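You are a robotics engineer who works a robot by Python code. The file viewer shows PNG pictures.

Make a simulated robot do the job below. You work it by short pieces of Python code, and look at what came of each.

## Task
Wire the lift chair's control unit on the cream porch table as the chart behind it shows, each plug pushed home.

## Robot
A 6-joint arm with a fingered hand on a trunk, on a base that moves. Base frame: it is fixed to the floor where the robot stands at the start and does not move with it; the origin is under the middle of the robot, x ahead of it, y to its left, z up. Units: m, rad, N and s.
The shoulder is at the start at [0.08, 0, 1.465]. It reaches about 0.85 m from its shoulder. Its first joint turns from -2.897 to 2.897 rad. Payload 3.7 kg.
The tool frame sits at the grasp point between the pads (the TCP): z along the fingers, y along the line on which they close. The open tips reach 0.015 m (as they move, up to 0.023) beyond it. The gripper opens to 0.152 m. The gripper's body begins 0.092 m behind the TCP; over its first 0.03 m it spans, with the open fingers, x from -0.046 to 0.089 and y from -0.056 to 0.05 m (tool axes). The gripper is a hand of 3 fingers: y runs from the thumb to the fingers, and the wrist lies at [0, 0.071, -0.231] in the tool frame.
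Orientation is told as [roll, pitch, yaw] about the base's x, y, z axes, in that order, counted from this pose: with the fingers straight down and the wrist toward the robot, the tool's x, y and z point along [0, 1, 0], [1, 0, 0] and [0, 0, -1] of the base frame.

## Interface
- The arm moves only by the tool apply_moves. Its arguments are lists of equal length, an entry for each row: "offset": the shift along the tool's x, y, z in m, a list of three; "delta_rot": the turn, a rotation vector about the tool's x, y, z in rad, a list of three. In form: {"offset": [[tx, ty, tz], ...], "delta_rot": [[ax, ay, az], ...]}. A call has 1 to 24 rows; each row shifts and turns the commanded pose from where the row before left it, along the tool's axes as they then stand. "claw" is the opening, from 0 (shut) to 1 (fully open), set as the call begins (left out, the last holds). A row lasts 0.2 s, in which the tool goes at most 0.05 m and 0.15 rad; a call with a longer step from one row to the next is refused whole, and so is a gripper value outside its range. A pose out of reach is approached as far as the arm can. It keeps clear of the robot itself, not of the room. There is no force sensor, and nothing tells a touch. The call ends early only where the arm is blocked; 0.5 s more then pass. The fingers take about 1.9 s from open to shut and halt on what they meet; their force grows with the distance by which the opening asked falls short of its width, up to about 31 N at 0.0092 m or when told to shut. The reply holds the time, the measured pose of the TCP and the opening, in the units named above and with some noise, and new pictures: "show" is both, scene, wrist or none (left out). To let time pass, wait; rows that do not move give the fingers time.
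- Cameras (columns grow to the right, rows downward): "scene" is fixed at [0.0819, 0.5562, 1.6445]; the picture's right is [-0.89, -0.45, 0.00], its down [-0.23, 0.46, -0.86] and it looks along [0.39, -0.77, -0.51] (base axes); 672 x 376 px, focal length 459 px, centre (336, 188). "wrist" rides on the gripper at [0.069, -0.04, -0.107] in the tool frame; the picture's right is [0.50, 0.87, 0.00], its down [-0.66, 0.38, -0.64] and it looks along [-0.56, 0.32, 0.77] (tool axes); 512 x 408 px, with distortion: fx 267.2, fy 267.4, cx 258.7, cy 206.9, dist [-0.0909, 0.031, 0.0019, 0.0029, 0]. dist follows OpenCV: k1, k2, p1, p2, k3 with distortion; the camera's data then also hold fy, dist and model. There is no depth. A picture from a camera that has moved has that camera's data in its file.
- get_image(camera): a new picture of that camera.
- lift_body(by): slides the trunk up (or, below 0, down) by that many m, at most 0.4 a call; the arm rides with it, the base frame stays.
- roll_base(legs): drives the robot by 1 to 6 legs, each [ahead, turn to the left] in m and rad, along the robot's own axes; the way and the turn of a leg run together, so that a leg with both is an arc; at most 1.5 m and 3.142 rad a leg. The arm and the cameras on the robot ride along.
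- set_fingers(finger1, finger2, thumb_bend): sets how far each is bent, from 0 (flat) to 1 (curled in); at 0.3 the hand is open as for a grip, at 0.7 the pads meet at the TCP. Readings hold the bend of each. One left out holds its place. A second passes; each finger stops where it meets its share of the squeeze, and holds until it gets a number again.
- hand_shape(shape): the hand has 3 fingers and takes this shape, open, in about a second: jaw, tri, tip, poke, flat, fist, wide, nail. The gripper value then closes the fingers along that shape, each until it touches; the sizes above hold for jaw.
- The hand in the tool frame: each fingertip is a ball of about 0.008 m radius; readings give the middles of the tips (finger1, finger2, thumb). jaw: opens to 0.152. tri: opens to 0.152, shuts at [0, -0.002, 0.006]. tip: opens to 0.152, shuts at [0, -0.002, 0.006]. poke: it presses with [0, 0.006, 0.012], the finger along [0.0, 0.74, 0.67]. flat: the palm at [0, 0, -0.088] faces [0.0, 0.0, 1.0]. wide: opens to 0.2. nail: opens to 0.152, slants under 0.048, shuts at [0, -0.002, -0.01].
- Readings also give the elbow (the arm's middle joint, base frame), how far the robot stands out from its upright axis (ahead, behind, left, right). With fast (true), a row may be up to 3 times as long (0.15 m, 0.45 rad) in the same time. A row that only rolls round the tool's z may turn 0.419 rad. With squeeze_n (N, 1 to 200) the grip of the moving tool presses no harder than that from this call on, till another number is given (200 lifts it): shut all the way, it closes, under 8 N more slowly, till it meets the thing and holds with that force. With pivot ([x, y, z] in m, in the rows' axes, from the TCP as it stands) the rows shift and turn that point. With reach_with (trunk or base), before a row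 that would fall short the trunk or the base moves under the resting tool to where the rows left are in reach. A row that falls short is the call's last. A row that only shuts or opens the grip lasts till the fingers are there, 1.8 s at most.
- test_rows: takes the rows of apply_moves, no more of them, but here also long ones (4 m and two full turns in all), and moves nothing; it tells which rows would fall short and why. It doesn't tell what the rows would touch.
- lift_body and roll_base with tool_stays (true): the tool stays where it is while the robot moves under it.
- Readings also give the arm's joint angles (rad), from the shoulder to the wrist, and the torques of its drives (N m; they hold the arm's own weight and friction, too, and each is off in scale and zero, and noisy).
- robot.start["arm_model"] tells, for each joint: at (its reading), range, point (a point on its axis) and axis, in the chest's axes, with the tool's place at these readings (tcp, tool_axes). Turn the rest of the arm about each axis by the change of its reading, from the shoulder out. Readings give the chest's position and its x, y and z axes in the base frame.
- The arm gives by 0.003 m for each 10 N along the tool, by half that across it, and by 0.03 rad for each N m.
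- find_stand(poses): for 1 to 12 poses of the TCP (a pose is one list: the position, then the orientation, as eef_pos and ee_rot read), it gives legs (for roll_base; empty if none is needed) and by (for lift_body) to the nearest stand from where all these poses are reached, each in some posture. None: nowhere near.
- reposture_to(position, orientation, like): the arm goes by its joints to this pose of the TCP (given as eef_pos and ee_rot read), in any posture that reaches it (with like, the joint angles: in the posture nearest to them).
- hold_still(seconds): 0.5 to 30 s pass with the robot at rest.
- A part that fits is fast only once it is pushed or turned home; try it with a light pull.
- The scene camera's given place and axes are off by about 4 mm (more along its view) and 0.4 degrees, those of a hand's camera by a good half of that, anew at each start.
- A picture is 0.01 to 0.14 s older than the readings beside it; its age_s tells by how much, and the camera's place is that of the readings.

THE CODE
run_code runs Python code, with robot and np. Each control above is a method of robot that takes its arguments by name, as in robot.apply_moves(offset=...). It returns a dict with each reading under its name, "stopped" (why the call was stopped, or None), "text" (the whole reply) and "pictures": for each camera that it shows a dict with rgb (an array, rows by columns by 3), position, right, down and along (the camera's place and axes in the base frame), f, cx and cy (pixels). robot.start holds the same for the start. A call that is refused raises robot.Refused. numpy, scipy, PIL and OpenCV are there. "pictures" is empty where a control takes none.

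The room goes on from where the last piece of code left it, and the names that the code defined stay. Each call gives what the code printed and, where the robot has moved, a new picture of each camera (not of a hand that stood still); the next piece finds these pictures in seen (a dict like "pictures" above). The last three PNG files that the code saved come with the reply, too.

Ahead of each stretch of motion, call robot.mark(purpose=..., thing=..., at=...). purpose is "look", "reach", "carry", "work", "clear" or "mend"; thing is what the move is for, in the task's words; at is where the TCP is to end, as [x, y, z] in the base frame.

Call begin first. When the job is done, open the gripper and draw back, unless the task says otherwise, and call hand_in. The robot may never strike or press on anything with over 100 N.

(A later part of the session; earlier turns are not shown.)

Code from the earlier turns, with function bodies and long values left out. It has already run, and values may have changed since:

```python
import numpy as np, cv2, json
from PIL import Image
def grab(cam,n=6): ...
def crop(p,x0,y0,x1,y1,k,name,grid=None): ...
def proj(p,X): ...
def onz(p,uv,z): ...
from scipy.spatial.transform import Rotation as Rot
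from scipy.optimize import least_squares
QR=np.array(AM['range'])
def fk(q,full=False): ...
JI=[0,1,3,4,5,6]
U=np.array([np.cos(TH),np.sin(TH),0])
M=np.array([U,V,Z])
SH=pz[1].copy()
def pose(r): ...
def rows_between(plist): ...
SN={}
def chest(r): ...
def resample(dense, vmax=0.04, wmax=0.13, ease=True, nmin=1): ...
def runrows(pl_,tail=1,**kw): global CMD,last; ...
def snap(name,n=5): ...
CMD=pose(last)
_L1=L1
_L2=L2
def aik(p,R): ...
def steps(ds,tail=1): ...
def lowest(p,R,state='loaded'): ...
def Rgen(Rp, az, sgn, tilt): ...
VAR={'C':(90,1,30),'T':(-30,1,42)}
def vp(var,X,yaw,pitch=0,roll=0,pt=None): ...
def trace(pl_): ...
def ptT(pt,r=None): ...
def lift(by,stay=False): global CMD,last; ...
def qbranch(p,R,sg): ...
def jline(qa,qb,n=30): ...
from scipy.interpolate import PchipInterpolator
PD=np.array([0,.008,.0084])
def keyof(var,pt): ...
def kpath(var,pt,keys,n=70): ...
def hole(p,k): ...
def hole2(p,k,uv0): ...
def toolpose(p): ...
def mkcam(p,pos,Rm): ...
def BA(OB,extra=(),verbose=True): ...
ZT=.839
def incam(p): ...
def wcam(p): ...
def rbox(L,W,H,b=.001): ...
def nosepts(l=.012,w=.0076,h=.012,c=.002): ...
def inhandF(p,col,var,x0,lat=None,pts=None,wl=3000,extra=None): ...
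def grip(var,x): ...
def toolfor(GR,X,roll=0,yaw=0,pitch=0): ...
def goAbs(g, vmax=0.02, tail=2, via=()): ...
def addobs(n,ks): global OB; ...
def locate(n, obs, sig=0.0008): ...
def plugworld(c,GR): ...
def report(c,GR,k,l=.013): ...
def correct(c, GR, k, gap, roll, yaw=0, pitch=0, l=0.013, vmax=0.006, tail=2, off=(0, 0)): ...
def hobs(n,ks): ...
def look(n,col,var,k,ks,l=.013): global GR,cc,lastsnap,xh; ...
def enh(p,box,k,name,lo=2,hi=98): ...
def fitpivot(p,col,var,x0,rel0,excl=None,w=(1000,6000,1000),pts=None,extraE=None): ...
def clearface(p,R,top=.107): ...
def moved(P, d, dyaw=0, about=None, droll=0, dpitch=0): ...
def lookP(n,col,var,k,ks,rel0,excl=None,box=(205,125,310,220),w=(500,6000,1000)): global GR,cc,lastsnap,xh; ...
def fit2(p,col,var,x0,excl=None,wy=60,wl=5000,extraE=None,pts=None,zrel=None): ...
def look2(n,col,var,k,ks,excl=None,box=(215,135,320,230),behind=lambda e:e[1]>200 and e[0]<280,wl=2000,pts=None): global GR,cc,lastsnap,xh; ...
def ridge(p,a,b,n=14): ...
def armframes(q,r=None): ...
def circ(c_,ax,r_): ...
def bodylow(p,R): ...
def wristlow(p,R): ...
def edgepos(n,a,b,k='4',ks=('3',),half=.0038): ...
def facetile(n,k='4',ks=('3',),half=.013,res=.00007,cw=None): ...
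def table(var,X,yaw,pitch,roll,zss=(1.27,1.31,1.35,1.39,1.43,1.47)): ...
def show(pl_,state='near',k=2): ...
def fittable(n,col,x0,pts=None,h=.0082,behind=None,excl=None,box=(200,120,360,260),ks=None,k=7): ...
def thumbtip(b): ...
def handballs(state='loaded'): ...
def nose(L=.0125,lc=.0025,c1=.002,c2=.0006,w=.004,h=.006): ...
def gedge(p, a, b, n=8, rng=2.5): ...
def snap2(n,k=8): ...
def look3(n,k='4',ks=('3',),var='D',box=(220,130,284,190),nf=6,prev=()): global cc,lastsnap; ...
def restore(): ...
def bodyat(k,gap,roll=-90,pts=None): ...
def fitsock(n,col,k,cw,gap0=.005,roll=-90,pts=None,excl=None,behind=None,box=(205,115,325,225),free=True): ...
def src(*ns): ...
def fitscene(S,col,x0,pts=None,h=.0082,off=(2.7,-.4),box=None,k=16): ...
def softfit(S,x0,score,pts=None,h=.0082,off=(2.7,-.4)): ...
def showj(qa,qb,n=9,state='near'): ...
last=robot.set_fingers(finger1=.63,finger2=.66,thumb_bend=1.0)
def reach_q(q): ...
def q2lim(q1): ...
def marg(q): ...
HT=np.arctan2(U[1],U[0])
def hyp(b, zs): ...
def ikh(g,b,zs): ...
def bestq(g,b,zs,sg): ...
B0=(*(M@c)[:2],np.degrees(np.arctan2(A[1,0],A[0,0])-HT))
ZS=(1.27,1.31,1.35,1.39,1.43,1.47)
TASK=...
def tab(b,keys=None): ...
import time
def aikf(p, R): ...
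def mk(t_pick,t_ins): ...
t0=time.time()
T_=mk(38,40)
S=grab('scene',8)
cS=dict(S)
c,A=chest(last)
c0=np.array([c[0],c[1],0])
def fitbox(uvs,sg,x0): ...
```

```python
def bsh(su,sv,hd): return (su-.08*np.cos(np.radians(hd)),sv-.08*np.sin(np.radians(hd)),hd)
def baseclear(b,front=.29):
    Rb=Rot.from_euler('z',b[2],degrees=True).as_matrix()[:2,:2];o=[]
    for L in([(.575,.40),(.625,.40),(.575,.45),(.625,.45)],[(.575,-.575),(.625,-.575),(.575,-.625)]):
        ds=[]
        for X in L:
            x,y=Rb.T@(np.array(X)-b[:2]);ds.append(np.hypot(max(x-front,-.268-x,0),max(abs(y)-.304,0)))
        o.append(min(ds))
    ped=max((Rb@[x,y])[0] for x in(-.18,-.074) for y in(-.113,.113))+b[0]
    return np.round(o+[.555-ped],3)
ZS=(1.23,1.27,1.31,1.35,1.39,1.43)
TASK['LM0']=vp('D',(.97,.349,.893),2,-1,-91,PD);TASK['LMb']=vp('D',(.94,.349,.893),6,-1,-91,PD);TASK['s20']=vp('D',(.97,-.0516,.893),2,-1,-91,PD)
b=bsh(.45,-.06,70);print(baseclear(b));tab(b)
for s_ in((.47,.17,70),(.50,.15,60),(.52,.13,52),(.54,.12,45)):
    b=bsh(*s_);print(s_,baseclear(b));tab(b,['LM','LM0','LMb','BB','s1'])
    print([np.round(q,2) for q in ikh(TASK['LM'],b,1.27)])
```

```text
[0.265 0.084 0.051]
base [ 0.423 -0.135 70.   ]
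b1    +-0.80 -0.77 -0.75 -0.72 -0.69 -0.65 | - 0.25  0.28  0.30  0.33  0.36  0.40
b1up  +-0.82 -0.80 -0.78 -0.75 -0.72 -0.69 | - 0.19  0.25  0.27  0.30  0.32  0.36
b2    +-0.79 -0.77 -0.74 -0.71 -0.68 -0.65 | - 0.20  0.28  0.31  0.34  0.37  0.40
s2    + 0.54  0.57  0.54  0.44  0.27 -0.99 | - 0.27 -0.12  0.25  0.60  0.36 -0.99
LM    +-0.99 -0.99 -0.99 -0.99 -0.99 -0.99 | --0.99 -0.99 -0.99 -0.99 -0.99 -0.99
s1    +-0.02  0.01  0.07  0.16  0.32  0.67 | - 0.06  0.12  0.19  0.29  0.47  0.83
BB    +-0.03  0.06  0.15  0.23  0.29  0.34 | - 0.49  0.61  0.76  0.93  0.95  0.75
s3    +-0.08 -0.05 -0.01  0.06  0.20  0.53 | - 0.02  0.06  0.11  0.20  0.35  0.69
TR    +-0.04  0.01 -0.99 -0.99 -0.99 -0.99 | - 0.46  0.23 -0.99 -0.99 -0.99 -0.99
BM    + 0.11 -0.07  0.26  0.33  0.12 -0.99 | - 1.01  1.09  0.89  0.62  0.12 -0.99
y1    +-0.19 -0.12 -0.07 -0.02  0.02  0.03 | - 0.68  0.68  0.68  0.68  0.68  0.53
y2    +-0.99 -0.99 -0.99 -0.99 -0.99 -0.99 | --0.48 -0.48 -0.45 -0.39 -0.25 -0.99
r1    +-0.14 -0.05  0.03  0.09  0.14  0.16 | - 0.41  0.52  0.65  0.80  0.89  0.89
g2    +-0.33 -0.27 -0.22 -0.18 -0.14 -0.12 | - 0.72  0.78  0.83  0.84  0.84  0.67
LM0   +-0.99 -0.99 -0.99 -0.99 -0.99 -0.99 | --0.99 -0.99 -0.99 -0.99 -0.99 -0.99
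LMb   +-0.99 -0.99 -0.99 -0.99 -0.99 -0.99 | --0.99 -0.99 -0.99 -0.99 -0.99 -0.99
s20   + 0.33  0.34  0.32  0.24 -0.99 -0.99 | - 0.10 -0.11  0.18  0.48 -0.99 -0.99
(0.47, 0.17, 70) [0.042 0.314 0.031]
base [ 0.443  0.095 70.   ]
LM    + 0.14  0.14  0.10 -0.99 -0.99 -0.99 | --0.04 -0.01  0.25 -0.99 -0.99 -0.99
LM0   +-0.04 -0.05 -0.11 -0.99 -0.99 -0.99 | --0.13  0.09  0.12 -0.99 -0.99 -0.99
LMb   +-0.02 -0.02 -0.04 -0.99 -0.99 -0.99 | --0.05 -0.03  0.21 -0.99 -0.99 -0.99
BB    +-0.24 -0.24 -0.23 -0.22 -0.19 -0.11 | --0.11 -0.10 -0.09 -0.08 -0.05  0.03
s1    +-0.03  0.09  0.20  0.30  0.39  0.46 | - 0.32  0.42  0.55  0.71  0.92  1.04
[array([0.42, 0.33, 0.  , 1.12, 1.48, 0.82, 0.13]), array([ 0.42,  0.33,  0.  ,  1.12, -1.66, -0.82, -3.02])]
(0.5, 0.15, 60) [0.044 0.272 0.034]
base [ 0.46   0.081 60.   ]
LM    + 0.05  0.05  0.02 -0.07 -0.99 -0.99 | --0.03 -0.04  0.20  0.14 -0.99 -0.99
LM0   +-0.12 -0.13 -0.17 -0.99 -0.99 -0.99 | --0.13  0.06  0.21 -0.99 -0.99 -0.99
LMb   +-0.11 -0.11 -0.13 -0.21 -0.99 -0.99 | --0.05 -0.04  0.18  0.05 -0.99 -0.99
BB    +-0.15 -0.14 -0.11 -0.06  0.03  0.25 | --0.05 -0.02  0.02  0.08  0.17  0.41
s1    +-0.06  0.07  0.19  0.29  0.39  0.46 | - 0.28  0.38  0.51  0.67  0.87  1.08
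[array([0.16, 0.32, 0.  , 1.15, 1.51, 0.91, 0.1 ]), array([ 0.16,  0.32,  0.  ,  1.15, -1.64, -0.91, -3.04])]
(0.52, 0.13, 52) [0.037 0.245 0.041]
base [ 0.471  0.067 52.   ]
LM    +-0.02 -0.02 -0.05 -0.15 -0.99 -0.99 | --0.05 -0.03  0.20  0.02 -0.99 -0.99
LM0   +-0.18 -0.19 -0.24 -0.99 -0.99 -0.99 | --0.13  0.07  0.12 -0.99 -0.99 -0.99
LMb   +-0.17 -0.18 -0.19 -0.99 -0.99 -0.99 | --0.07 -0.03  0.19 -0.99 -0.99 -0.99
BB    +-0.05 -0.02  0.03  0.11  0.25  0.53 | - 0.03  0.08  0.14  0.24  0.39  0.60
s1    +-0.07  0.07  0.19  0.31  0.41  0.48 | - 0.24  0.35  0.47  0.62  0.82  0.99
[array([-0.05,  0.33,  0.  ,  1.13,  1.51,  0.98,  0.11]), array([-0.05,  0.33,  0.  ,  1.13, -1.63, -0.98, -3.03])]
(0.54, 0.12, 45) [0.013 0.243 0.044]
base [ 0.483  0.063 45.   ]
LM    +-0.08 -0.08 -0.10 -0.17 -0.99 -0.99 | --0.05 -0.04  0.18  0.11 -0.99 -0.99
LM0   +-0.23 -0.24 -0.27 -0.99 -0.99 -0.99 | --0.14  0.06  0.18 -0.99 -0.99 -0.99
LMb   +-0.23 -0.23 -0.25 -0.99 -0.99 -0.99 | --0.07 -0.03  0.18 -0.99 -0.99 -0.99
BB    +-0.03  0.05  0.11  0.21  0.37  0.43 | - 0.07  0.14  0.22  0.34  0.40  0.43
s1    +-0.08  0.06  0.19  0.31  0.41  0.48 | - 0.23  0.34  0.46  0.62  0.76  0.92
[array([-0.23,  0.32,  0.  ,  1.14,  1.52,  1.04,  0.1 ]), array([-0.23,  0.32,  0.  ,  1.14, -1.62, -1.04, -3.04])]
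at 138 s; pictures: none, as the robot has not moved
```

```python
def curb():
    c,A=chest(last);return (*(M@c)[:2],np.degrees(np.arctan2(A[1,0],A[0,0])-HT))
def legpath(b,legs,n=8):
    out=[np.array(b,float)]
    for a,t in legs:
        for i in range(n):
            u_,v_,h_=out[-1];hm=np.radians(h_)+t/n/2
            out.append(np.array([u_+a/n*np.cos(hm),v_+a/n*np.sin(hm),h_+np.degrees(t/n)]))
    return out
def simlegs(legs,g=None,b=None,zs=None,q=None,k=2):
    g=g or CMD;b=curb() if b is None else b;zs=zs or last['chest position'][2];q=np.array(last['joint angles']) if q is None else q
    for i,bb in enumerate(legpath(b,legs)):
        sol=ikh(g,bb,zs)
        if not sol: print(bb,'out');continue
        q=min(sol,key=lambda s:np.abs(s-q).sum())
        if i%k==0: print(np.round(bb,3),np.round(q[[0,1,3,4,5,6]],2),'marg',round(marg(q),2),baseclear(bb))
    return bb,q
for legs in([[-.10,1.95]],[[-.055,.35],[-.055,1.6]],[[-.04,.2],[-.02,1.1],[-.06,.65]]):
    print(legs);bA,qA=simlegs(legs)
    tab(bA,['b1','b2','s2'])
sS=robot.start['pictures']['scene'];sS=dict(sS);sS['cx']+=2.7
for uv in[(395,361),(403,365),(410,361)]: print(M@onz(sS,uv,0))
```

```text
[[-0.1, 1.95]]
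[  0.479  -0.058 -29.164] [-1.03 -0.5   2.05  1.75  0.31  0.21] marg 0.17 [0.143 0.11  0.086]
[ 0.455 -0.052 -1.232] [-0.18 -0.51  2.05  0.9  -0.08  1.04] marg -0.28 [0.15  0.215 0.172]
[ 0.43  -0.057 26.699] [ 0.54 -0.41  2.    1.27 -0.32  0.67] marg -0.08 [0.06  0.224 0.14 ]
[ 0.412 -0.073 54.631] [ 1.08 -0.28  1.91  1.2  -0.37  0.74] marg 0.66 [0.191 0.128 0.094]
[ 0.402 -0.097 82.563] [ 1.51 -0.15  1.8   1.08 -0.33  0.86] marg 0.77 [0.225 0.178 0.05 ]
base [ 0.402 -0.097 82.563]
b1    +-0.91 -0.89 -0.87 -0.85 -0.82 -0.78 | - 0.14  0.15  0.17  0.20  0.23  0.27
b2    +-0.92 -0.91 -0.89 -0.87 -0.83 -0.80 | - 0.12  0.14  0.16  0.18  0.21  0.25
s2    + 0.69  0.72  0.66  0.51  0.15 -0.99 | - 0.41 -0.08  0.52  0.29  0.08 -0.99
[[-0.055, 0.35], [-0.055, 1.6]]
[  0.479  -0.058 -29.164] [-1.03 -0.5   2.05  1.75  0.31  0.21] marg 0.17 [0.143 0.11  0.086]
[  0.466  -0.052 -24.151] [-0.83 -0.49  2.04  1.88  0.19  0.08] marg -0.08 [0.153 0.128 0.11 ]
[  0.453  -0.047 -19.137] [-0.63 -0.48  2.03  2.29  0.1  -0.34] marg -0.18 [0.158 0.146 0.134]
[  0.44   -0.043 -14.124] [-0.45 -0.45  2.02  0.25 -0.08  1.69] marg -0.17 [0.159 0.168 0.159]
[ 0.427 -0.04  -9.11 ] [-0.29 -0.42  2.    0.82 -0.13  1.12] marg -0.12 [0.154 0.193 0.183]
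[ 0.413 -0.041 13.808] [ 0.31 -0.38  1.98  1.22 -0.31  0.72] marg -0.04 [0.077 0.253 0.187]
[ 0.401 -0.047 36.726] [ 0.82 -0.3   1.92  1.26 -0.42  0.69] marg 0.31 [0.117 0.224 0.146]
[ 0.392 -0.057 59.645] [ 1.24 -0.2   1.84  1.23 -0.45  0.71] marg 0.73 [0.197 0.145 0.103]
[ 0.387 -0.07  82.563] [ 1.6  -0.1   1.75  1.19 -0.42  0.76] marg 0.82 [0.2   0.202 0.065]
base [ 0.387 -0.07  82.563]
b1    +-0.97 -0.96 -0.94 -0.92 -0.88 -0.84 | - 0.08  0.09  0.11  0.13  0.16  0.20
b2    +-0.99 -0.98 -0.97 -0.94 -0.91 -0.87 | - 0.06  0.06  0.08  0.10  0.14  0.18
s2    + 0.61  0.80  0.71  0.53 -0.99 -0.99 | - 0.57  0.03  0.38  0.10 -0.99 -0.99
[[-0.04, 0.2], [-0.02, 1.1], [-0.06, 0.65]]
[  0.479  -0.058 -29.164] [-1.03 -0.5   2.05  1.75  0.31  0.21] marg 0.17 [0.143 0.11  0.086]
[  0.47   -0.054 -26.299] [-0.9  -0.49  2.04  1.83  0.23  0.13] marg -0.02 [0.149 0.122 0.102]
[  0.461  -0.049 -23.434] [-0.78 -0.48  2.04  1.99  0.16 -0.03] marg -0.1 [0.154 0.133 0.117]
[  0.451  -0.046 -20.57 ] [-0.66 -0.47  2.03  2.34  0.1  -0.39] marg -0.15 [0.157 0.143 0.133]
[  0.442  -0.042 -17.705] [-0.54 -0.45  2.02  3.03  0.08 -1.09] marg -0.17 [0.158 0.155 0.149]
[ 0.437 -0.042 -1.948] [-0.11 -0.46  2.02  1.1  -0.17  0.84] marg -0.18 [0.142 0.223 0.188]
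[ 0.432 -0.042 13.808] [ 0.31 -0.44  2.01  1.29 -0.31  0.65] marg -0.15 [0.079 0.248 0.168]
[ 0.427 -0.044 29.564] [ 0.69 -0.39  1.99  1.32 -0.41  0.62] marg 0.02 [0.058 0.231 0.136]
[ 0.423 -0.047 45.321] [ 1.03 -0.33  1.95  1.31 -0.48  0.63] marg 0.5 [0.134 0.175 0.103]
[ 0.414 -0.058 54.631] [ 1.15 -0.28  1.91  1.26 -0.44  0.68] marg 0.66 [0.177 0.14  0.092]
[ 0.406 -0.071 63.942] [ 1.27 -0.23  1.87  1.21 -0.41  0.74] marg 0.7 [0.208 0.13  0.08 ]
[ 0.401 -0.085 73.252] [ 1.38 -0.18  1.83  1.14 -0.36  0.81] marg 0.74 [0.225 0.146 0.067]
[ 0.398 -0.1   82.563] [ 1.49 -0.14  1.78  1.06 -0.32  0.89] marg 0.78 [0.229 0.174 0.055]
base [ 0.398 -0.1   82.563]
b1    +-0.89 -0.88 -0.86 -0.83 -0.80 -0.76 | - 0.15  0.17  0.19  0.22  0.25  0.28
b2    +-0.91 -0.89 -0.87 -0.85 -0.82 -0.78 | - 0.14  0.15  0.17  0.20  0.23  0.27
s2    + 0.68  0.72  0.65  0.50 -0.02 -0.99 | - 0.38 -0.06  0.53  0.29 -0.02 -0.99
[ 0.633 -0.577  0.   ]
[ 0.596 -0.584  0.   ]
[ 0.586 -0.62   0.   ]
at 138 s; pictures: none, as the robot has not moved
```

```python
qa=np.array(last['joint angles'])
for key in((.87,.09,.95,62,0,-15),(.87,.11,.94,66,0,-10),(.86,.12,.93,70,0,-5)):
    g=vp('D',key[:3],*key[3:],pt=PD);qb=qbranch(*g,-1);print(key,np.round(qb,2),marg(qb))
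    showj(qa,qb,7)
    dj=jline(qa,qb,60);dj[0]=CMD;pl_=resample(dj,.04,.13);o,ro=rows_between(pl_)
    print(len(o),robot.test_rows(offset=o[:24],delta_rot=ro[:24])['text'][:300])
    simlegs([[-.105,1.95]],g=g,q=qb,k=1)
```

```text
(0.87, 0.09, 0.95, 62, 0, -15) [-0.67 -0.29  0.    2.15  1.1  -0.99  1.82] 0.2180570177076715
[ 0.896 -0.079  0.976] wrist [ 0.66  -0.033  1.032] {'f': 96, 'b': 121, 'c': 231, 'w': 145}
[ 0.917 -0.035  0.991] wrist [ 0.675 -0.034  1.041] {'f': 113, 'b': 140, 'c': 253, 'w': 158}
[0.928 0.01  1.001] wrist [ 0.69  -0.037  1.051] {'f': 126, 'b': 155, 'c': 267, 'w': 168}
[0.927 0.048 1.002] wrist [ 0.705 -0.041  1.061] {'f': 132, 'b': 164, 'c': 272, 'w': 178}
[0.916 0.077 0.992] wrist [ 0.719 -0.048  1.072] {'f': 126, 'b': 166, 'c': 268, 'w': 189}
[0.897 0.092 0.974] wrist [ 0.732 -0.056  1.083] {'f': 113, 'b': 164, 'c': 254, 'w': 195}
[0.87 0.09 0.95] wrist [ 0.744 -0.065  1.095] {'f': 97, 'b': 160, 'c': 231, 'w': 191}
12 every row is in reach
fingertips at the last pose, as now bent (base frame): [[0.874, -0.156, 0.955], [0.852, -0.133, 0.948], [0.827, -0.17, 0.975]]
[  0.479  -0.058 -29.164] [-0.67 -0.29  2.15  1.1  -0.99  1.82] marg 0.22 [0.143 0.11  0.086]
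[  0.466  -0.053 -15.198] [-0.31 -0.28  2.15  1.16 -1.09  1.76] marg 0.16 [0.162 0.158 0.13 ]
[ 0.453 -0.051 -1.232] [ 0.04 -0.25  2.12  1.21 -1.19  1.73] marg 0.24 [0.15  0.216 0.173]
[ 0.44  -0.053 12.734] [ 0.36 -0.2   2.08  1.24 -1.26  1.71] marg 0.33 [0.097 0.235 0.162]
[ 0.428 -0.057 26.699] [ 0.65 -0.14  2.02  1.25 -1.3   1.7 ] marg 0.51 [0.061 0.225 0.142]
[ 0.417 -0.064 40.665] [ 0.91 -0.07  1.96  1.26 -1.32  1.7 ] marg 0.61 [0.132 0.186 0.12 ]
[ 0.408 -0.074 54.631] [ 1.15 -0.    1.88  1.26 -1.31  1.69] marg 0.68 [0.193 0.13  0.097]
[ 0.402 -0.086 68.597] [ 1.37  0.06  1.81  1.26 -1.29  1.69] marg 0.72 [0.225 0.129 0.075]
[ 0.399 -0.098 82.563] [ 1.58  0.12  1.73  1.25 -1.25  1.68] marg 0.76 [0.227 0.175 0.054]
(0.87, 0.11, 0.94, 66, 0, -10) [-0.68 -0.22  0.    2.07  1.15 -1.05  1.86] 0.3605693551389991
[ 0.896 -0.079  0.976] wrist [ 0.66  -0.033  1.032] {'f': 96, 'b': 121, 'c': 231, 'w': 145}
[ 0.92  -0.029  0.988] wrist [ 0.678 -0.032  1.039] {'f': 110, 'b': 137, 'c': 250, 'w': 156}
[0.932 0.02  0.995] wrist [ 0.697 -0.033  1.047] {'f': 121, 'b': 150, 'c': 261, 'w': 164}
[0.932 0.064 0.993] wrist [ 0.715 -0.037  1.056] {'f': 124, 'b': 158, 'c': 264, 'w': 173}
[0.92  0.096 0.982] wrist [ 0.733 -0.042  1.066] {'f': 117, 'b': 160, 'c': 258, 'w': 183}
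[0.898 0.112 0.963] wrist [ 0.75  -0.05   1.076] {'f': 104, 'b': 158, 'c': 242, 'w': 188}
[0.87 0.11 0.94] wrist [ 0.766 -0.059  1.087] {'f': 90, 'b': 154, 'c': 217, 'w': 183}
13 every row is in reach
fingertips at the last pose, as now bent (base frame): [[0.88, -0.137, 0.944], [0.857, -0.114, 0.94], [0.836, -0.155, 0.965]]
[  0.479  -0.058 -29.164] [-0.68 -0.22  2.07  1.15 -1.05  1.86] marg 0.36 [0.143 0.11  0.086]
[  0.466  -0.053 -15.198] [-0.33 -0.21  2.07  1.2  -1.15  1.81] marg 0.3 [0.162 0.158 0.13 ]
[ 0.453 -0.051 -1.232] [ 0.   -0.18  2.04  1.23 -1.23  1.78] marg 0.37 [0.15  0.216 0.173]
[ 0.44  -0.053 12.734] [ 0.32 -0.14  2.    1.26 -1.3   1.76] marg 0.45 [0.097 0.235 0.162]
[ 0.428 -0.057 26.699] [ 0.61 -0.08  1.94  1.28 -1.34  1.75] marg 0.6 [0.061 0.225 0.142]
[ 0.417 -0.064 40.665] [ 0.87 -0.01  1.87  1.28 -1.35  1.74] marg 0.65 [0.132 0.186 0.12 ]
[ 0.408 -0.074 54.631] [ 1.11  0.06  1.79  1.29 -1.35  1.73] marg 0.66 [0.193 0.13  0.097]
[ 0.402 -0.086 68.597] [ 1.34  0.12  1.71  1.28 -1.33  1.72] marg 0.68 [0.225 0.129 0.075]
[ 0.399 -0.098 82.563] [ 1.55  0.19  1.62  1.28 -1.29  1.71] marg 0.71 [0.227 0.175 0.054]
(0.86, 0.12, 0.93, 70, 0, -5) [-0.67 -0.18  0.    2.01  1.2  -1.13  1.88] 0.42642504529487024
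[ 0.896 -0.079  0.976] wrist [ 0.66  -0.033  1.032] {'f': 96, 'b': 121, 'c': 231, 'w': 145}
[ 0.921 -0.025  0.984] wrist [ 0.68  -0.031  1.037] {'f': 107, 'b': 135, 'c': 247, 'w': 154}
[0.934 0.028 0.988] wrist [ 0.701 -0.032  1.044] {'f': 115, 'b': 145, 'c': 256, 'w': 161}
[0.932 0.074 0.984] wrist [ 0.721 -0.036  1.051] {'f': 116, 'b': 151, 'c': 256, 'w': 168}
[0.917 0.108 0.971] wrist [ 0.742 -0.042  1.06 ] {'f': 108, 'b': 153, 'c': 247, 'w': 177}
[0.892 0.124 0.952] wrist [ 0.761 -0.05   1.069] {'f': 95, 'b': 150, 'c': 229, 'w': 179}
[0.86 0.12 0.93] wrist [ 0.781 -0.06   1.079] {'f': 82, 'b': 147, 'c': 202, 'w': 174}
14 every row is in reach
fingertips at the last pose, as now bent (base frame): [[0.875, -0.123, 0.932], [0.849, -0.102, 0.931], [0.833, -0.146, 0.955]]
[  0.479  -0.058 -29.164] [-0.67 -0.18  2.01  1.2  -1.14  1.88] marg 0.43 [0.143 0.11  0.086]
[  0.466  -0.053 -15.198] [-0.32 -0.17  2.    1.24 -1.23  1.84] marg 0.37 [0.162 0.158 0.13 ]
[ 0.453 -0.051 -1.232] [ 0.01 -0.15  1.98  1.27 -1.31  1.82] marg 0.45 [0.15  0.216 0.173]
[ 0.44  -0.053 12.734] [ 0.32 -0.1   1.93  1.29 -1.37  1.8 ] marg 0.53 [0.097 0.235 0.162]
[ 0.428 -0.057 26.699] [ 0.61 -0.04  1.87  1.31 -1.41  1.78] marg 0.6 [0.061 0.225 0.142]
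[ 0.417 -0.064 40.665] [ 0.87  0.03  1.79  1.31 -1.42  1.77] marg 0.58 [0.132 0.186 0.12 ]
[ 0.408 -0.074 54.631] [ 1.11  0.1   1.71  1.32 -1.42  1.76] marg 0.59 [0.193 0.13  0.097]
[ 0.402 -0.086 68.597] [ 1.34  0.16  1.62  1.31 -1.4   1.74] marg 0.61 [0.225 0.129 0.075]
[ 0.399 -0.098 82.563] [ 1.55  0.23  1.54  1.31 -1.36  1.73] marg 0.64 [0.227 0.175 0.054]
at 138 s; pictures: scene, wrist
```

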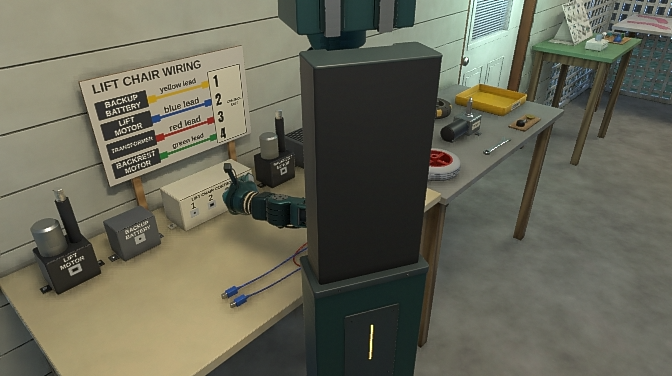

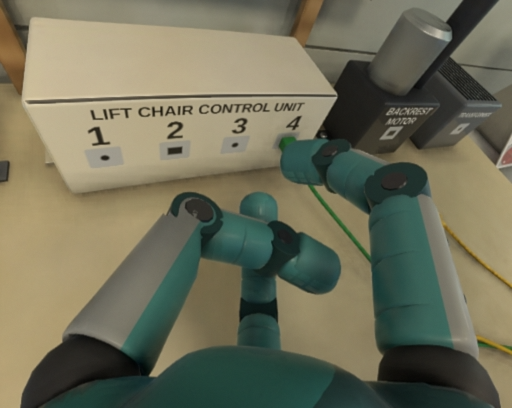

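```python
g=vp('D',(.86,.11,.94),68,0,-8,PD);qb=qbranch(*g,-1)
dj=jline(np.array(last['joint angles']),qb,60);dj[0]=CMD;dj[-1]=g;pl_=resample(dj,.04,.13)
robot.mark(purpose='reach',thing='blue lead plug',at=vp('D',(.694,.108,.8515),88,0,0,PD)[0].tolist())
runrows(pl_,tail=0);print(np.round(qb,2))
if last['joint angles'][5]<-.8 and not last['stopped']:
    last=robot.roll_base(legs=[[-.105,1.95]],tool_stays=True);print(last['text'])
    print(curb(),M@(pose(last)[0]-CMD[0])*1e3)
```

```text
t 141.5 err mm(uvz) [-0.  -2.3  0.1] rot deg [0.04 0.06 0.04] q [-0.651, -0.225, 0.0, 2.082, 1.178, -1.119, 1.866]
[-0.66 -0.22  0.    2.08  1.18 -1.11  1.87]
t: 157.7
eef_pos: [0.8576, -0.1257, 0.9508]
ee_rot: [0.176, 0.657, -2.125]
opening: 0.0377
shape: fingers
bend: [0.63, 0.66, 0.99]
fingertips: [[0.0187, 0.0118, 0.006], [-0.0153, 0.0073, 0.0059], [-0.0008, 0.0293, -0.0405]]
joint angles: [1.573, 0.182, 0.0, 1.632, 1.295, -1.354, 1.731]
joint torques: [-0.76, 9.84, -1.92, 6.61, 0.64, 0.25, -0.03]
elbow: [0.4786, -0.1645, 1.0597]
trunk travel left (down, up): [-0.749, 0.091]
robot x, y, heading: [0.358, -0.2022, 1.159]
stands out: [0.28, 0.268, 0.304, 0.492]
chest position: [0.3602, -0.1997, 1.3884]
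chest axes: [[0.3966, 0.918, -0.0002], [-0.918, 0.3966, 0.0001], [0.0002, 0.0001, 1.0]]
(np.float64(0.39995812028350725), np.float64(-0.09827325179968109), np.float64(81.83439319095287)) [ 1.621 -8.101 -0.632]
at 158 s; pictures: scene, wrist
```

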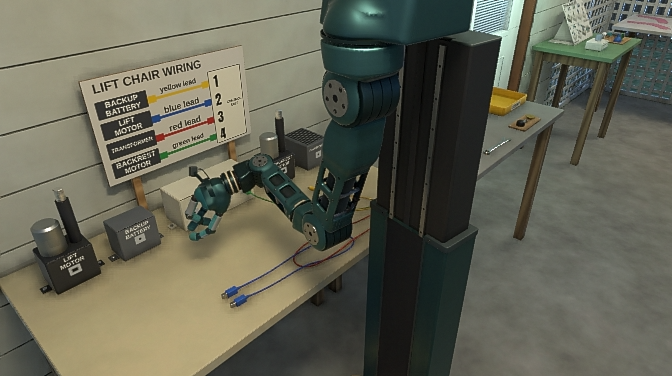

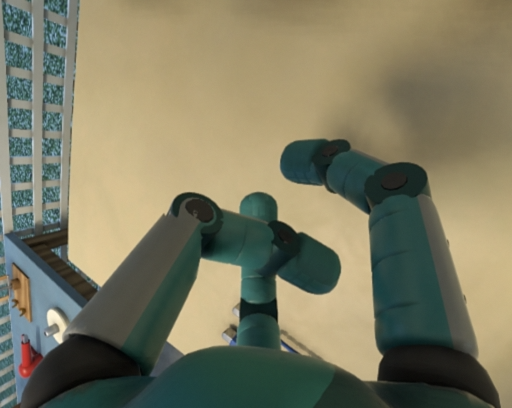

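```python
CMD=pose(last)
last=robot.set_fingers(finger1=.625,finger2=.625)
d=kpath('D',PD,[(.76,.105,.915,80,0,-3),(.694,.104,.878,88,0,0)])
pl_=resample(d,.04,.13);show(pl_)
runrows(pl_,tail=1)
snap('k0',6);Image.fromarray(SN['k0']['rgb']).resize((1024,816),Image.LANCZOS).save('b.png')
print(last['bend'],last['fingertips'])
```

```text
margin 0.20368271500060398 7
[ 1.57  0.18  1.63  1.3  -1.36  1.73] [0.862 0.102 0.939] {'f': 90, 'b': 155, 'c': 215, 'w': 183} {'fing': 9, 'thumb': 9, 'b': 9, 'c': 9, 'w': 9}
[ 1.61  0.11  1.69  1.34 -1.5   1.73] [0.811 0.104 0.931] {'f': 82, 'b': 148, 'c': 203, 'w': 175} {'fing': 9, 'thumb': 9, 'b': 9, 'c': 9, 'w': 9}
[ 1.66  0.02  1.71  1.38 -1.7   1.67] [0.738 0.105 0.905] {'f': 58, 'b': 125, 'c': 174, 'w': 150} {'fing': 9, 'thumb': 9, 'b': 9, 'c': 9, 'w': 9}
[ 1.69 -0.04  1.67  1.37 -1.8   1.59] [0.694 0.104 0.878] {'f': 31, 'b': 98, 'c': 144, 'w': 123} {'fing': 9, 'thumb': 9, 'b': 9, 'c': 9, 'w': 9}
[ 1.69 -0.04  1.67  1.37 -1.8   1.59] [0.694 0.104 0.878] {'f': 31, 'b': 98, 'c': 144, 'w': 123} {'fing': 9, 'thumb': 9, 'b': 9, 'c': 9, 'w': 9}
max dq [0.025 0.049 0.    0.036 0.028 0.101 0.054]
t 160.4 err mm(uvz) [-0.8  0.5  0.2] rot deg [-0.42 -0.08 -0.13] q [1.686, -0.04, 0.0, 1.676, 1.365, -1.801, 1.588]
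[0.62, 0.62, 1.0] [[0.0204, 0.0113, 0.0069], [-0.0199, 0.0121, 0.0055], [-0.0008, 0.0293, -0.0405]]
at 160 s; pictures: scene, wrist, b.png
```

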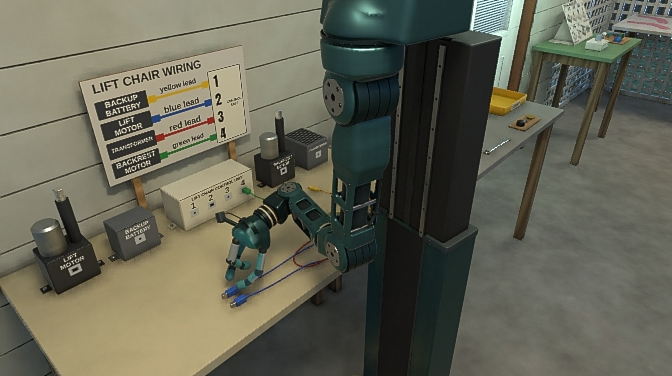

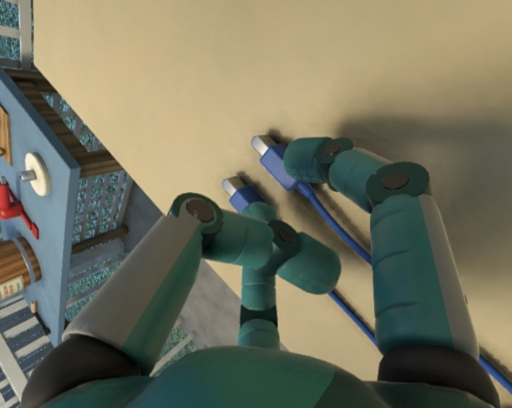

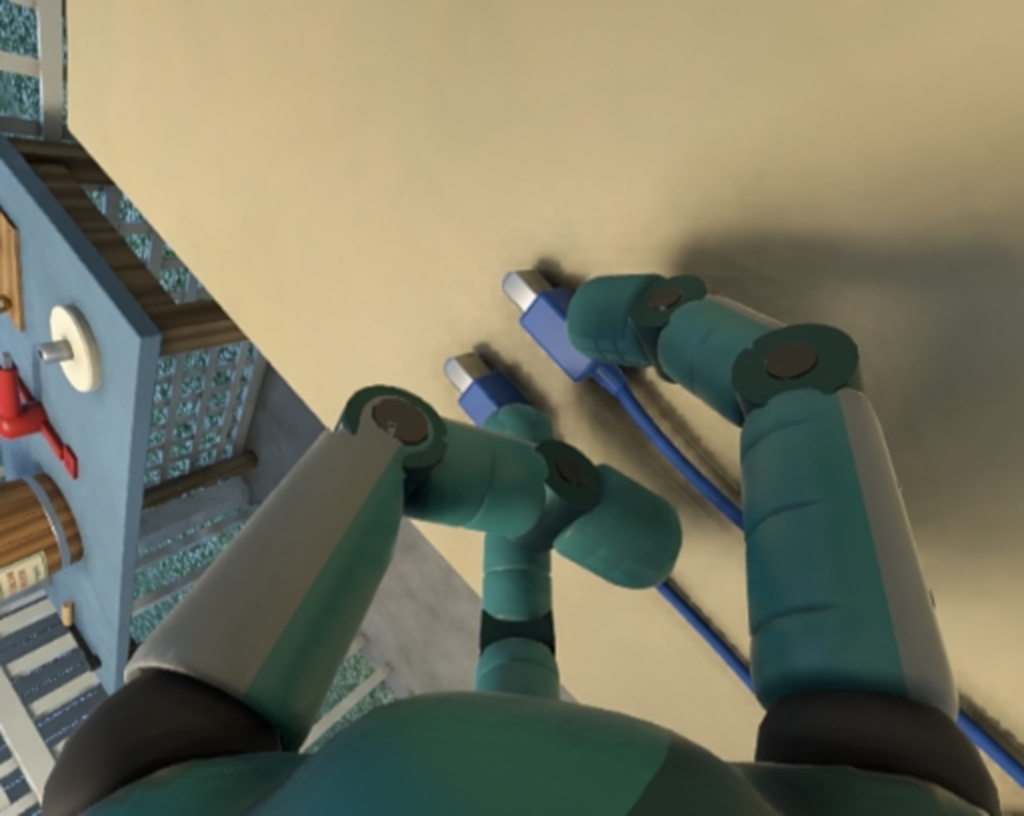

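```python
x=fittable('k0','b',(.694,.125,87),box=(235,120,335,215),k=9,excl=lambda e:e[0]>294 and e[1]>176)
c=wcam(SN['k0'])
print(M@onz(c,(258.5,139),ZT+.012))
enh(SN['k0'],(240,125,320,205),12,'b.png')
```

```text
front [0.694 0.127 0.846] yaw 83.7 36 0.18
tips in plug frame [[-25.7, -22.8, 30.9], [-30.0, 17.3, 31.5], [-70.3, -4.7, 57.4]]
[0.697 0.136 0.851]
at 160 s; pictures: a.png, b.png
```

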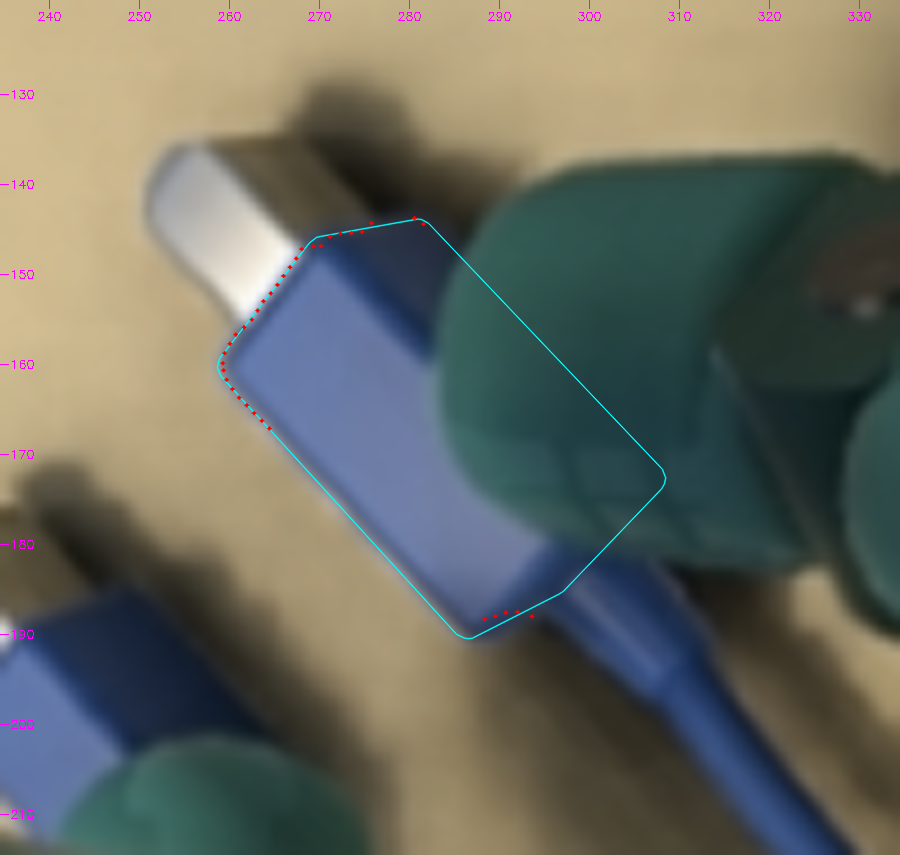

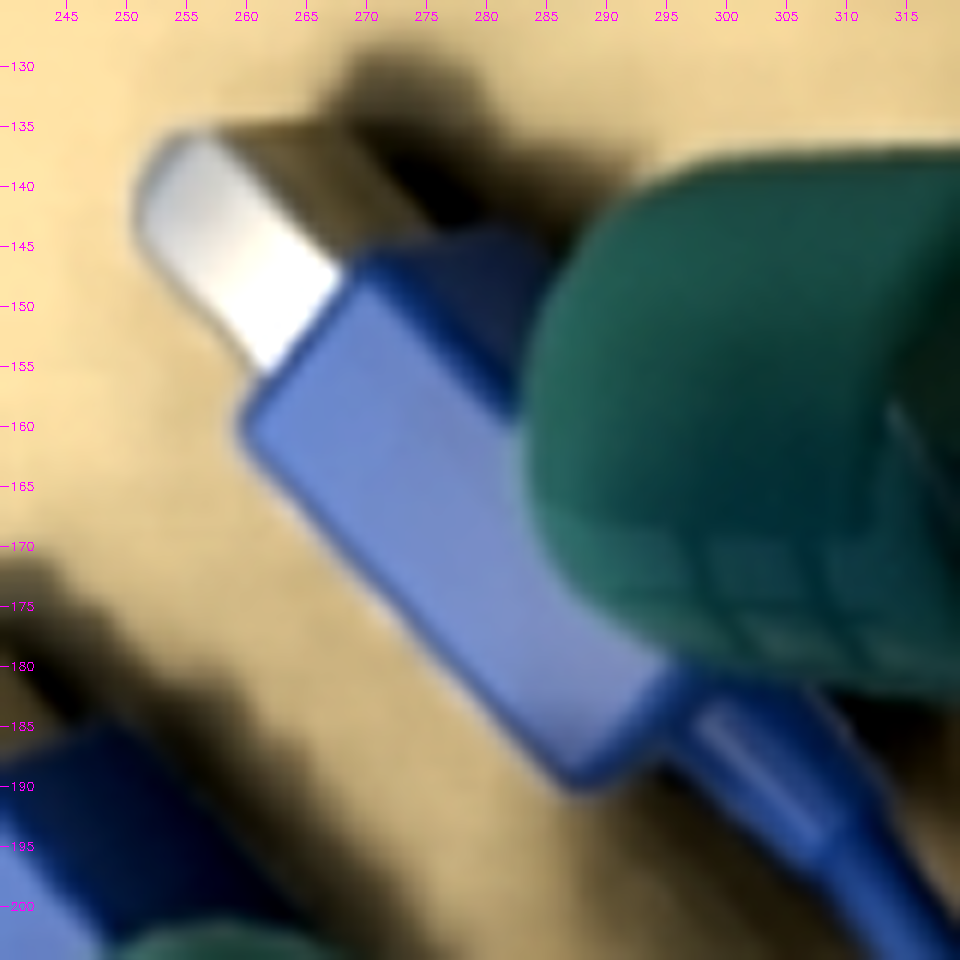

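```python
def iscol(c,col):
    R_,G_,B_=c+3
    return {'y':(R_>1.05*G_)and(B_<.45*R_),'r':R_>1.7*G_,'g':(G_>1.35*R_)and(G_>1.35*B_),'b':(B_>1.17*G_)and(B_>1.22*R_)}[col]
xb=fittable('k0','b',(.694,.127,85),box=(235,120,335,215),k=9,excl=lambda e:e[0]>294 and e[1]>176)
def wpath(a,b,sg,via=(),pt=None,n=70,qa=None,zs=None,prof=None):
    # tool point follows a spline; the three wrist joints go evenly from a to b (may cross the straight wrist)
    pt=PD if pt is None else pt
    c,A=chest(last)
    if zs: c=np.array([c[0],c[1],zs])
    ik=lambda g:aik(A.T@(g[0]-c),A.T@g[1])
    qa=min(ik(a),key=lambda q:np.abs(q-(np.array(last['joint angles']) if qa is None else qa)).sum());qb=[q for q in ik(b) if q[5]*sg>0][0]
    K=np.array([M@(a[0]+a[1]@pt)]+[list(v) for v in via]+[M@(b[0]+b[1]@pt)])
    s_=np.r_[0,np.cumsum(np.linalg.norm(np.diff(K,axis=0),axis=1))];s_/=s_[-1];sp=PchipInterpolator(s_,K)
    q=qa.copy();out=[];qs=[]
    for t in np.linspace(0,1,n):
        w=t if prof is None else float(PchipInterpolator(*prof)(t))
        q[4:]=qa[4:]+(qb[4:]-qa[4:])*w;X=M.T@sp(t)
        def f(y):
            q[[0,1,3]]=y;p,R=fk(q);return c+A@(p+R@pt)-X
        o=least_squares(f,q[[0,1,3]].copy());f(o.x);p,R=fk(q);out.append((c+A@p,A@R));qs.append(q.copy())
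    out[0]=a;out[-1]=b;return out,np.array(qs)
def ypr(R,var='D'):
    e=Rot.from_matrix(M@R@Rgen(np.eye(3),*VAR[var]).T).as_euler('ZYX',degrees=True);return np.round(e*[1,-1,1],1)
def showw(d,qs,k=6,state='near'):
    print('margin',round(min(min(marg(q),q[3]-.3) for q in qs),2))
    for (p,R),q in list(zip(d,qs))[::k]+[(d[-1],qs[-1])]:
        print(np.round(q[[0,1,3,4,5,6]],2),np.round(M@(p+R@PD),3),ypr(R),{k:round(v*1e3) for k,v in lowest(p,R,state).items()})
dirb=np.array([np.cos(xb[3]),np.sin(xb[3]),0]);Xg=np.r_[xb[:2],.8515]-dirb*.017
gg=vp('D',Xg,np.degrees(xb[3]),4,0,PD);gs=vp('D',(.955,-.0516+.0043,.897),4,-1,-91,PD)
for zs in(1.31,1.33):
    d,qs=wpath(gg,gs,1,via=[Xg+[.004,0,.02],(.76,.10,.915),(.88,.02,.925)],zs=zs,prof=([0,.08,.9,1],[0,.02,.96,1]));showw(d,qs)
```

```text
front [0.695 0.127 0.848] yaw 84.1 65 0.11
tips in plug frame [[-25.1, -21.8, 29.2], [-29.3, 18.3, 29.8], [-69.6, -3.4, 55.7]]
margin 0.23
[ 1.71 -0.08  1.86  1.47 -1.78  1.76] [0.693 0.11  0.852] [84.1  4.   0. ] {'f': 5, 'b': 67, 'c': 115, 'w': 90}
[ 1.72 -0.13  2.02  1.46 -1.73  1.73] [0.701 0.109 0.879] [81.8  3.3 -8.2] {'f': 29, 'b': 90, 'c': 152, 'w': 117}
[ 1.71 -0.17  2.1   1.45 -1.61  1.65] [0.724 0.107 0.9  ] [ 76.6   4.3 -16. ] {'f': 45, 'b': 104, 'c': 179, 'w': 133}
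[ 1.68 -0.21  2.14  1.43 -1.42  1.54] [0.754 0.101 0.914] [ 69.1   6.5 -23.4] {'f': 54, 'b': 108, 'c': 194, 'w': 138}
[ 1.61 -0.27  2.15  1.4  -1.18  1.39] [0.779 0.093 0.918] [ 60.9   8.4 -30.4] {'f': 55, 'b': 102, 'c': 197, 'w': 132}
[ 1.51 -0.31  2.13  1.37 -0.9   1.22] [0.805 0.079 0.921] [ 52.9   9.4 -38.7] {'f': 53, 'b': 94, 'c': 197, 'w': 121}
[ 1.38 -0.31  2.07  1.34 -0.6   1.04] [0.83  0.06  0.923] [ 45.2   9.5 -48.2] {'f': 52, 'b': 84, 'c': 194, 'w': 106}
[ 1.26 -0.27  1.98  1.3  -0.31  0.87] [0.855 0.04  0.925] [ 37.3   9.  -58.2] {'f': 46, 'b': 73, 'c': 186, 'w': 89}
[ 1.16 -0.19  1.84  1.27 -0.05  0.71] [0.879 0.021 0.925] [ 29.2   8.1 -68. ] {'f': 40, 'b': 61, 'c': 174, 'w': 70}
[ 1.1  -0.09  1.66  1.25  0.18  0.57] [0.902 0.002 0.922] [ 20.8   6.5 -76.8] {'f': 32, 'b': 47, 'c': 158, 'w': 51}
[1.08 0.03 1.46 1.23 0.35 0.47] [ 0.924 -0.017  0.914] [ 12.9   4.  -84. ] {'f': 22, 'b': 32, 'c': 138, 'w': 33}
[1.1  0.15 1.27 1.22 0.45 0.41] [ 0.945 -0.037  0.903] [  6.7   0.8 -89. ] {'f': 10, 'b': 19, 'c': 118, 'w': 20}
[1.12 0.21 1.17 1.21 0.48 0.39] [ 0.955 -0.047  0.897] [  4.  -1. -91.] {'f': 4, 'b': 12, 'c': 109, 'w': 15}
margin 0.24
[ 1.71 -0.08  1.78  1.45 -1.77  1.68] [0.693 0.11  0.852] [84.1  4.   0. ] {'f': 5, 'b': 67, 'c': 115, 'w': 90}
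[ 1.71 -0.14  1.95  1.45 -1.72  1.65] [0.701 0.109 0.879] [81.9  2.9 -8.2] {'f': 29, 'b': 91, 'c': 152, 'w': 118}
[ 1.7  -0.18  2.05  1.42 -1.6   1.6 ] [0.724 0.107 0.9  ] [ 76.6   3.1 -15.9] {'f': 46, 'b': 106, 'c': 179, 'w': 136}
[ 1.66 -0.22  2.1   1.39 -1.41  1.5 ] [0.754 0.101 0.914] [ 69.1   4.3 -23.2] {'f': 55, 'b': 111, 'c': 195, 'w': 142}
[ 1.59 -0.27  2.11  1.35 -1.16  1.38] [0.779 0.093 0.918] [ 60.8   5.4 -30.2] {'f': 55, 'b': 106, 'c': 200, 'w': 138}
[ 1.48 -0.31  2.1   1.3  -0.88  1.24] [0.805 0.079 0.921] [ 52.5   5.9 -38.5] {'f': 54, 'b': 99, 'c': 201, 'w': 130}
[ 1.35 -0.3   2.04  1.25 -0.58  1.1 ] [0.83  0.06  0.923] [ 44.4   6.1 -47.9] {'f': 52, 'b': 89, 'c': 197, 'w': 118}
[ 1.23 -0.26  1.93  1.2  -0.29  0.96] [0.855 0.04  0.925] [ 36.4   6.1 -57.9] {'f': 48, 'b': 77, 'c': 189, 'w': 100}
[ 1.14 -0.18  1.78  1.15 -0.01  0.82] [0.879 0.021 0.925] [ 28.3   6.  -67.7] {'f': 41, 'b': 64, 'c': 176, 'w': 78}
[ 1.09 -0.07  1.59  1.11  0.22  0.71] [0.902 0.002 0.922] [ 20.1   5.4 -76.6] {'f': 33, 'b': 49, 'c': 159, 'w': 55}
[1.08 0.05 1.37 1.08 0.39 0.63] [ 0.924 -0.017  0.914] [ 12.5   3.6 -83.8] {'f': 22, 'b': 33, 'c': 138, 'w': 35}
[1.1  0.17 1.16 1.06 0.49 0.58] [ 0.945 -0.037  0.903] [  6.5   0.8 -88.9] {'f': 10, 'b': 19, 'c': 118, 'w': 20}
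[1.12 0.23 1.05 1.06 0.52 0.56] [ 0.955 -0.047  0.897] [  4.  -1. -91.] {'f': 4, 'b': 12, 'c': 109, 'w': 15}
at 160 s; pictures: a.png
```

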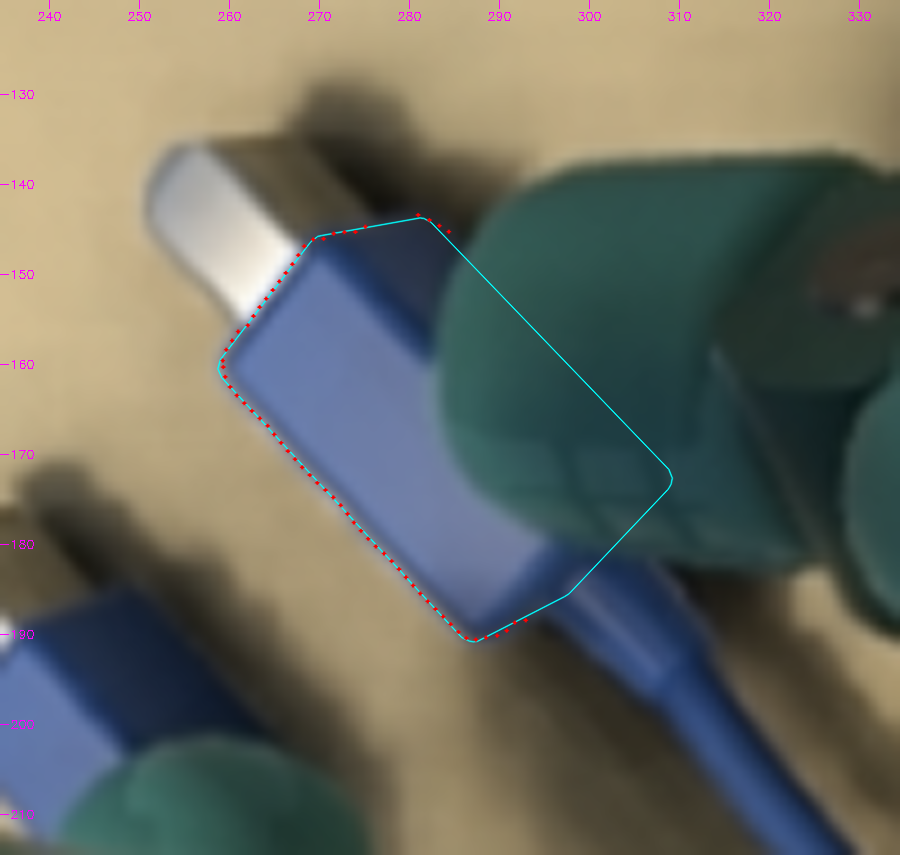

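```python
lift(-.055,stay=True)
e=pose(last)[0]-CMD[0]
k0=keyof('D',PD)
d=kpath('D',PD,[(*(Xg[:2]-dirb[:2]*.001),.865,np.degrees(xb[3]),3,0),(*Xg[:2],.8535,np.degrees(xb[3]),4,0)])
pl_=resample(d,.012,.06);runrows(pl_,tail=1)
snap('k1',5)
x1=fittable('k1','b',(xb[0],xb[1],np.degrees(xb[3])),box=(215,125,325,225),k=8,excl=lambda e:e[0]>290 and e[1]>176)
print(ptT(PD))
```

```text
trunk [-0.694, 0.146] [0.3591, -0.2005, 1.3359] None err [-1.  -1.7 -0.9]
t 163.2 err mm(uvz) [ 0.5 -0.5 -1.2] rot deg [ 0.11 -0.01 -0.11] q [1.71, -0.077, 0.0, 1.765, 1.452, -1.765, 1.663]
front [0.694 0.125 0.848] yaw 84.2 56 0.13
tips in plug frame [[-19.7, -20.9, 3.4], [-21.1, 19.4, 3.9], [-64.7, 0.5, 26.5]]
[0.693 0.109 0.852]
at 163 s; pictures: scene, wrist, a.png
```

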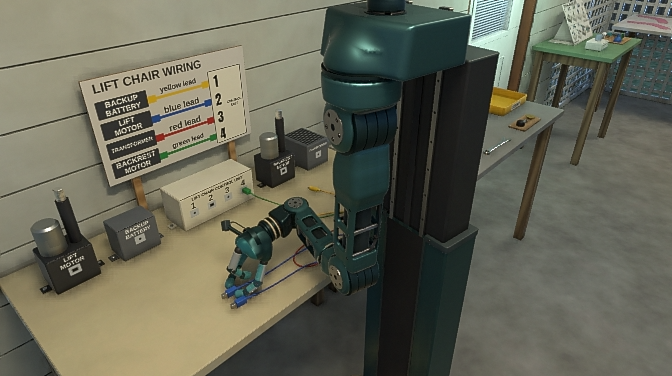

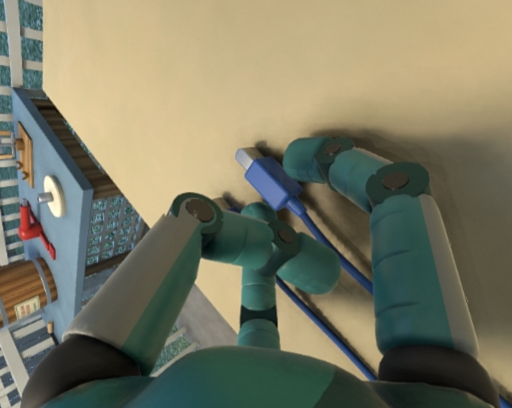

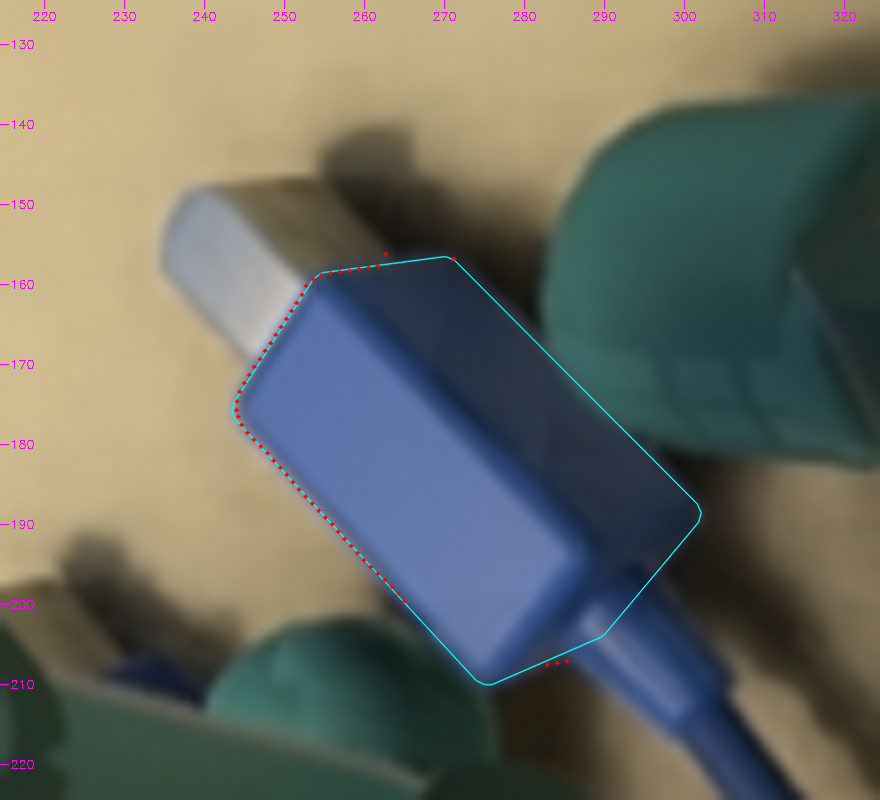

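```python
steps([[-.0005,0,-.0015]],tail=0)
last=robot.set_fingers(finger1=.72,finger2=.72);print(last['bend'],last['fingertips'],ptT(PD))
p=snap('k2',4);p['behind']=lambda e:False
x2=fittable('k2','b',(x1[0],x1[1],np.degrees(x1[3])),box=(215,125,325,225),k=8,excl=lambda e:e[0]>280 and e[1]>165)
```

```text
t 163.9 err mm(uvz) [-0.5  0.4 -0.6] rot deg [ 0.12  0.03 -0.02] q [1.712, -0.08, 0.0, 1.761, 1.45, -1.765, 1.656]
[0.66, 0.66, 1.0] [[0.0124, 0.0074, 0.0079], [-0.0128, 0.0069, 0.008], [-0.0008, 0.0293, -0.0405]] [0.692 0.11  0.852]
front [0.692 0.129 0.848] yaw 84.3 44 0.11
tips in plug frame [[-19.1, -13.8, 4.7], [-18.6, 11.4, 4.9], [-67.8, -0.4, 25.9]]
at 165 s; pictures: scene, wrist, a.png
```

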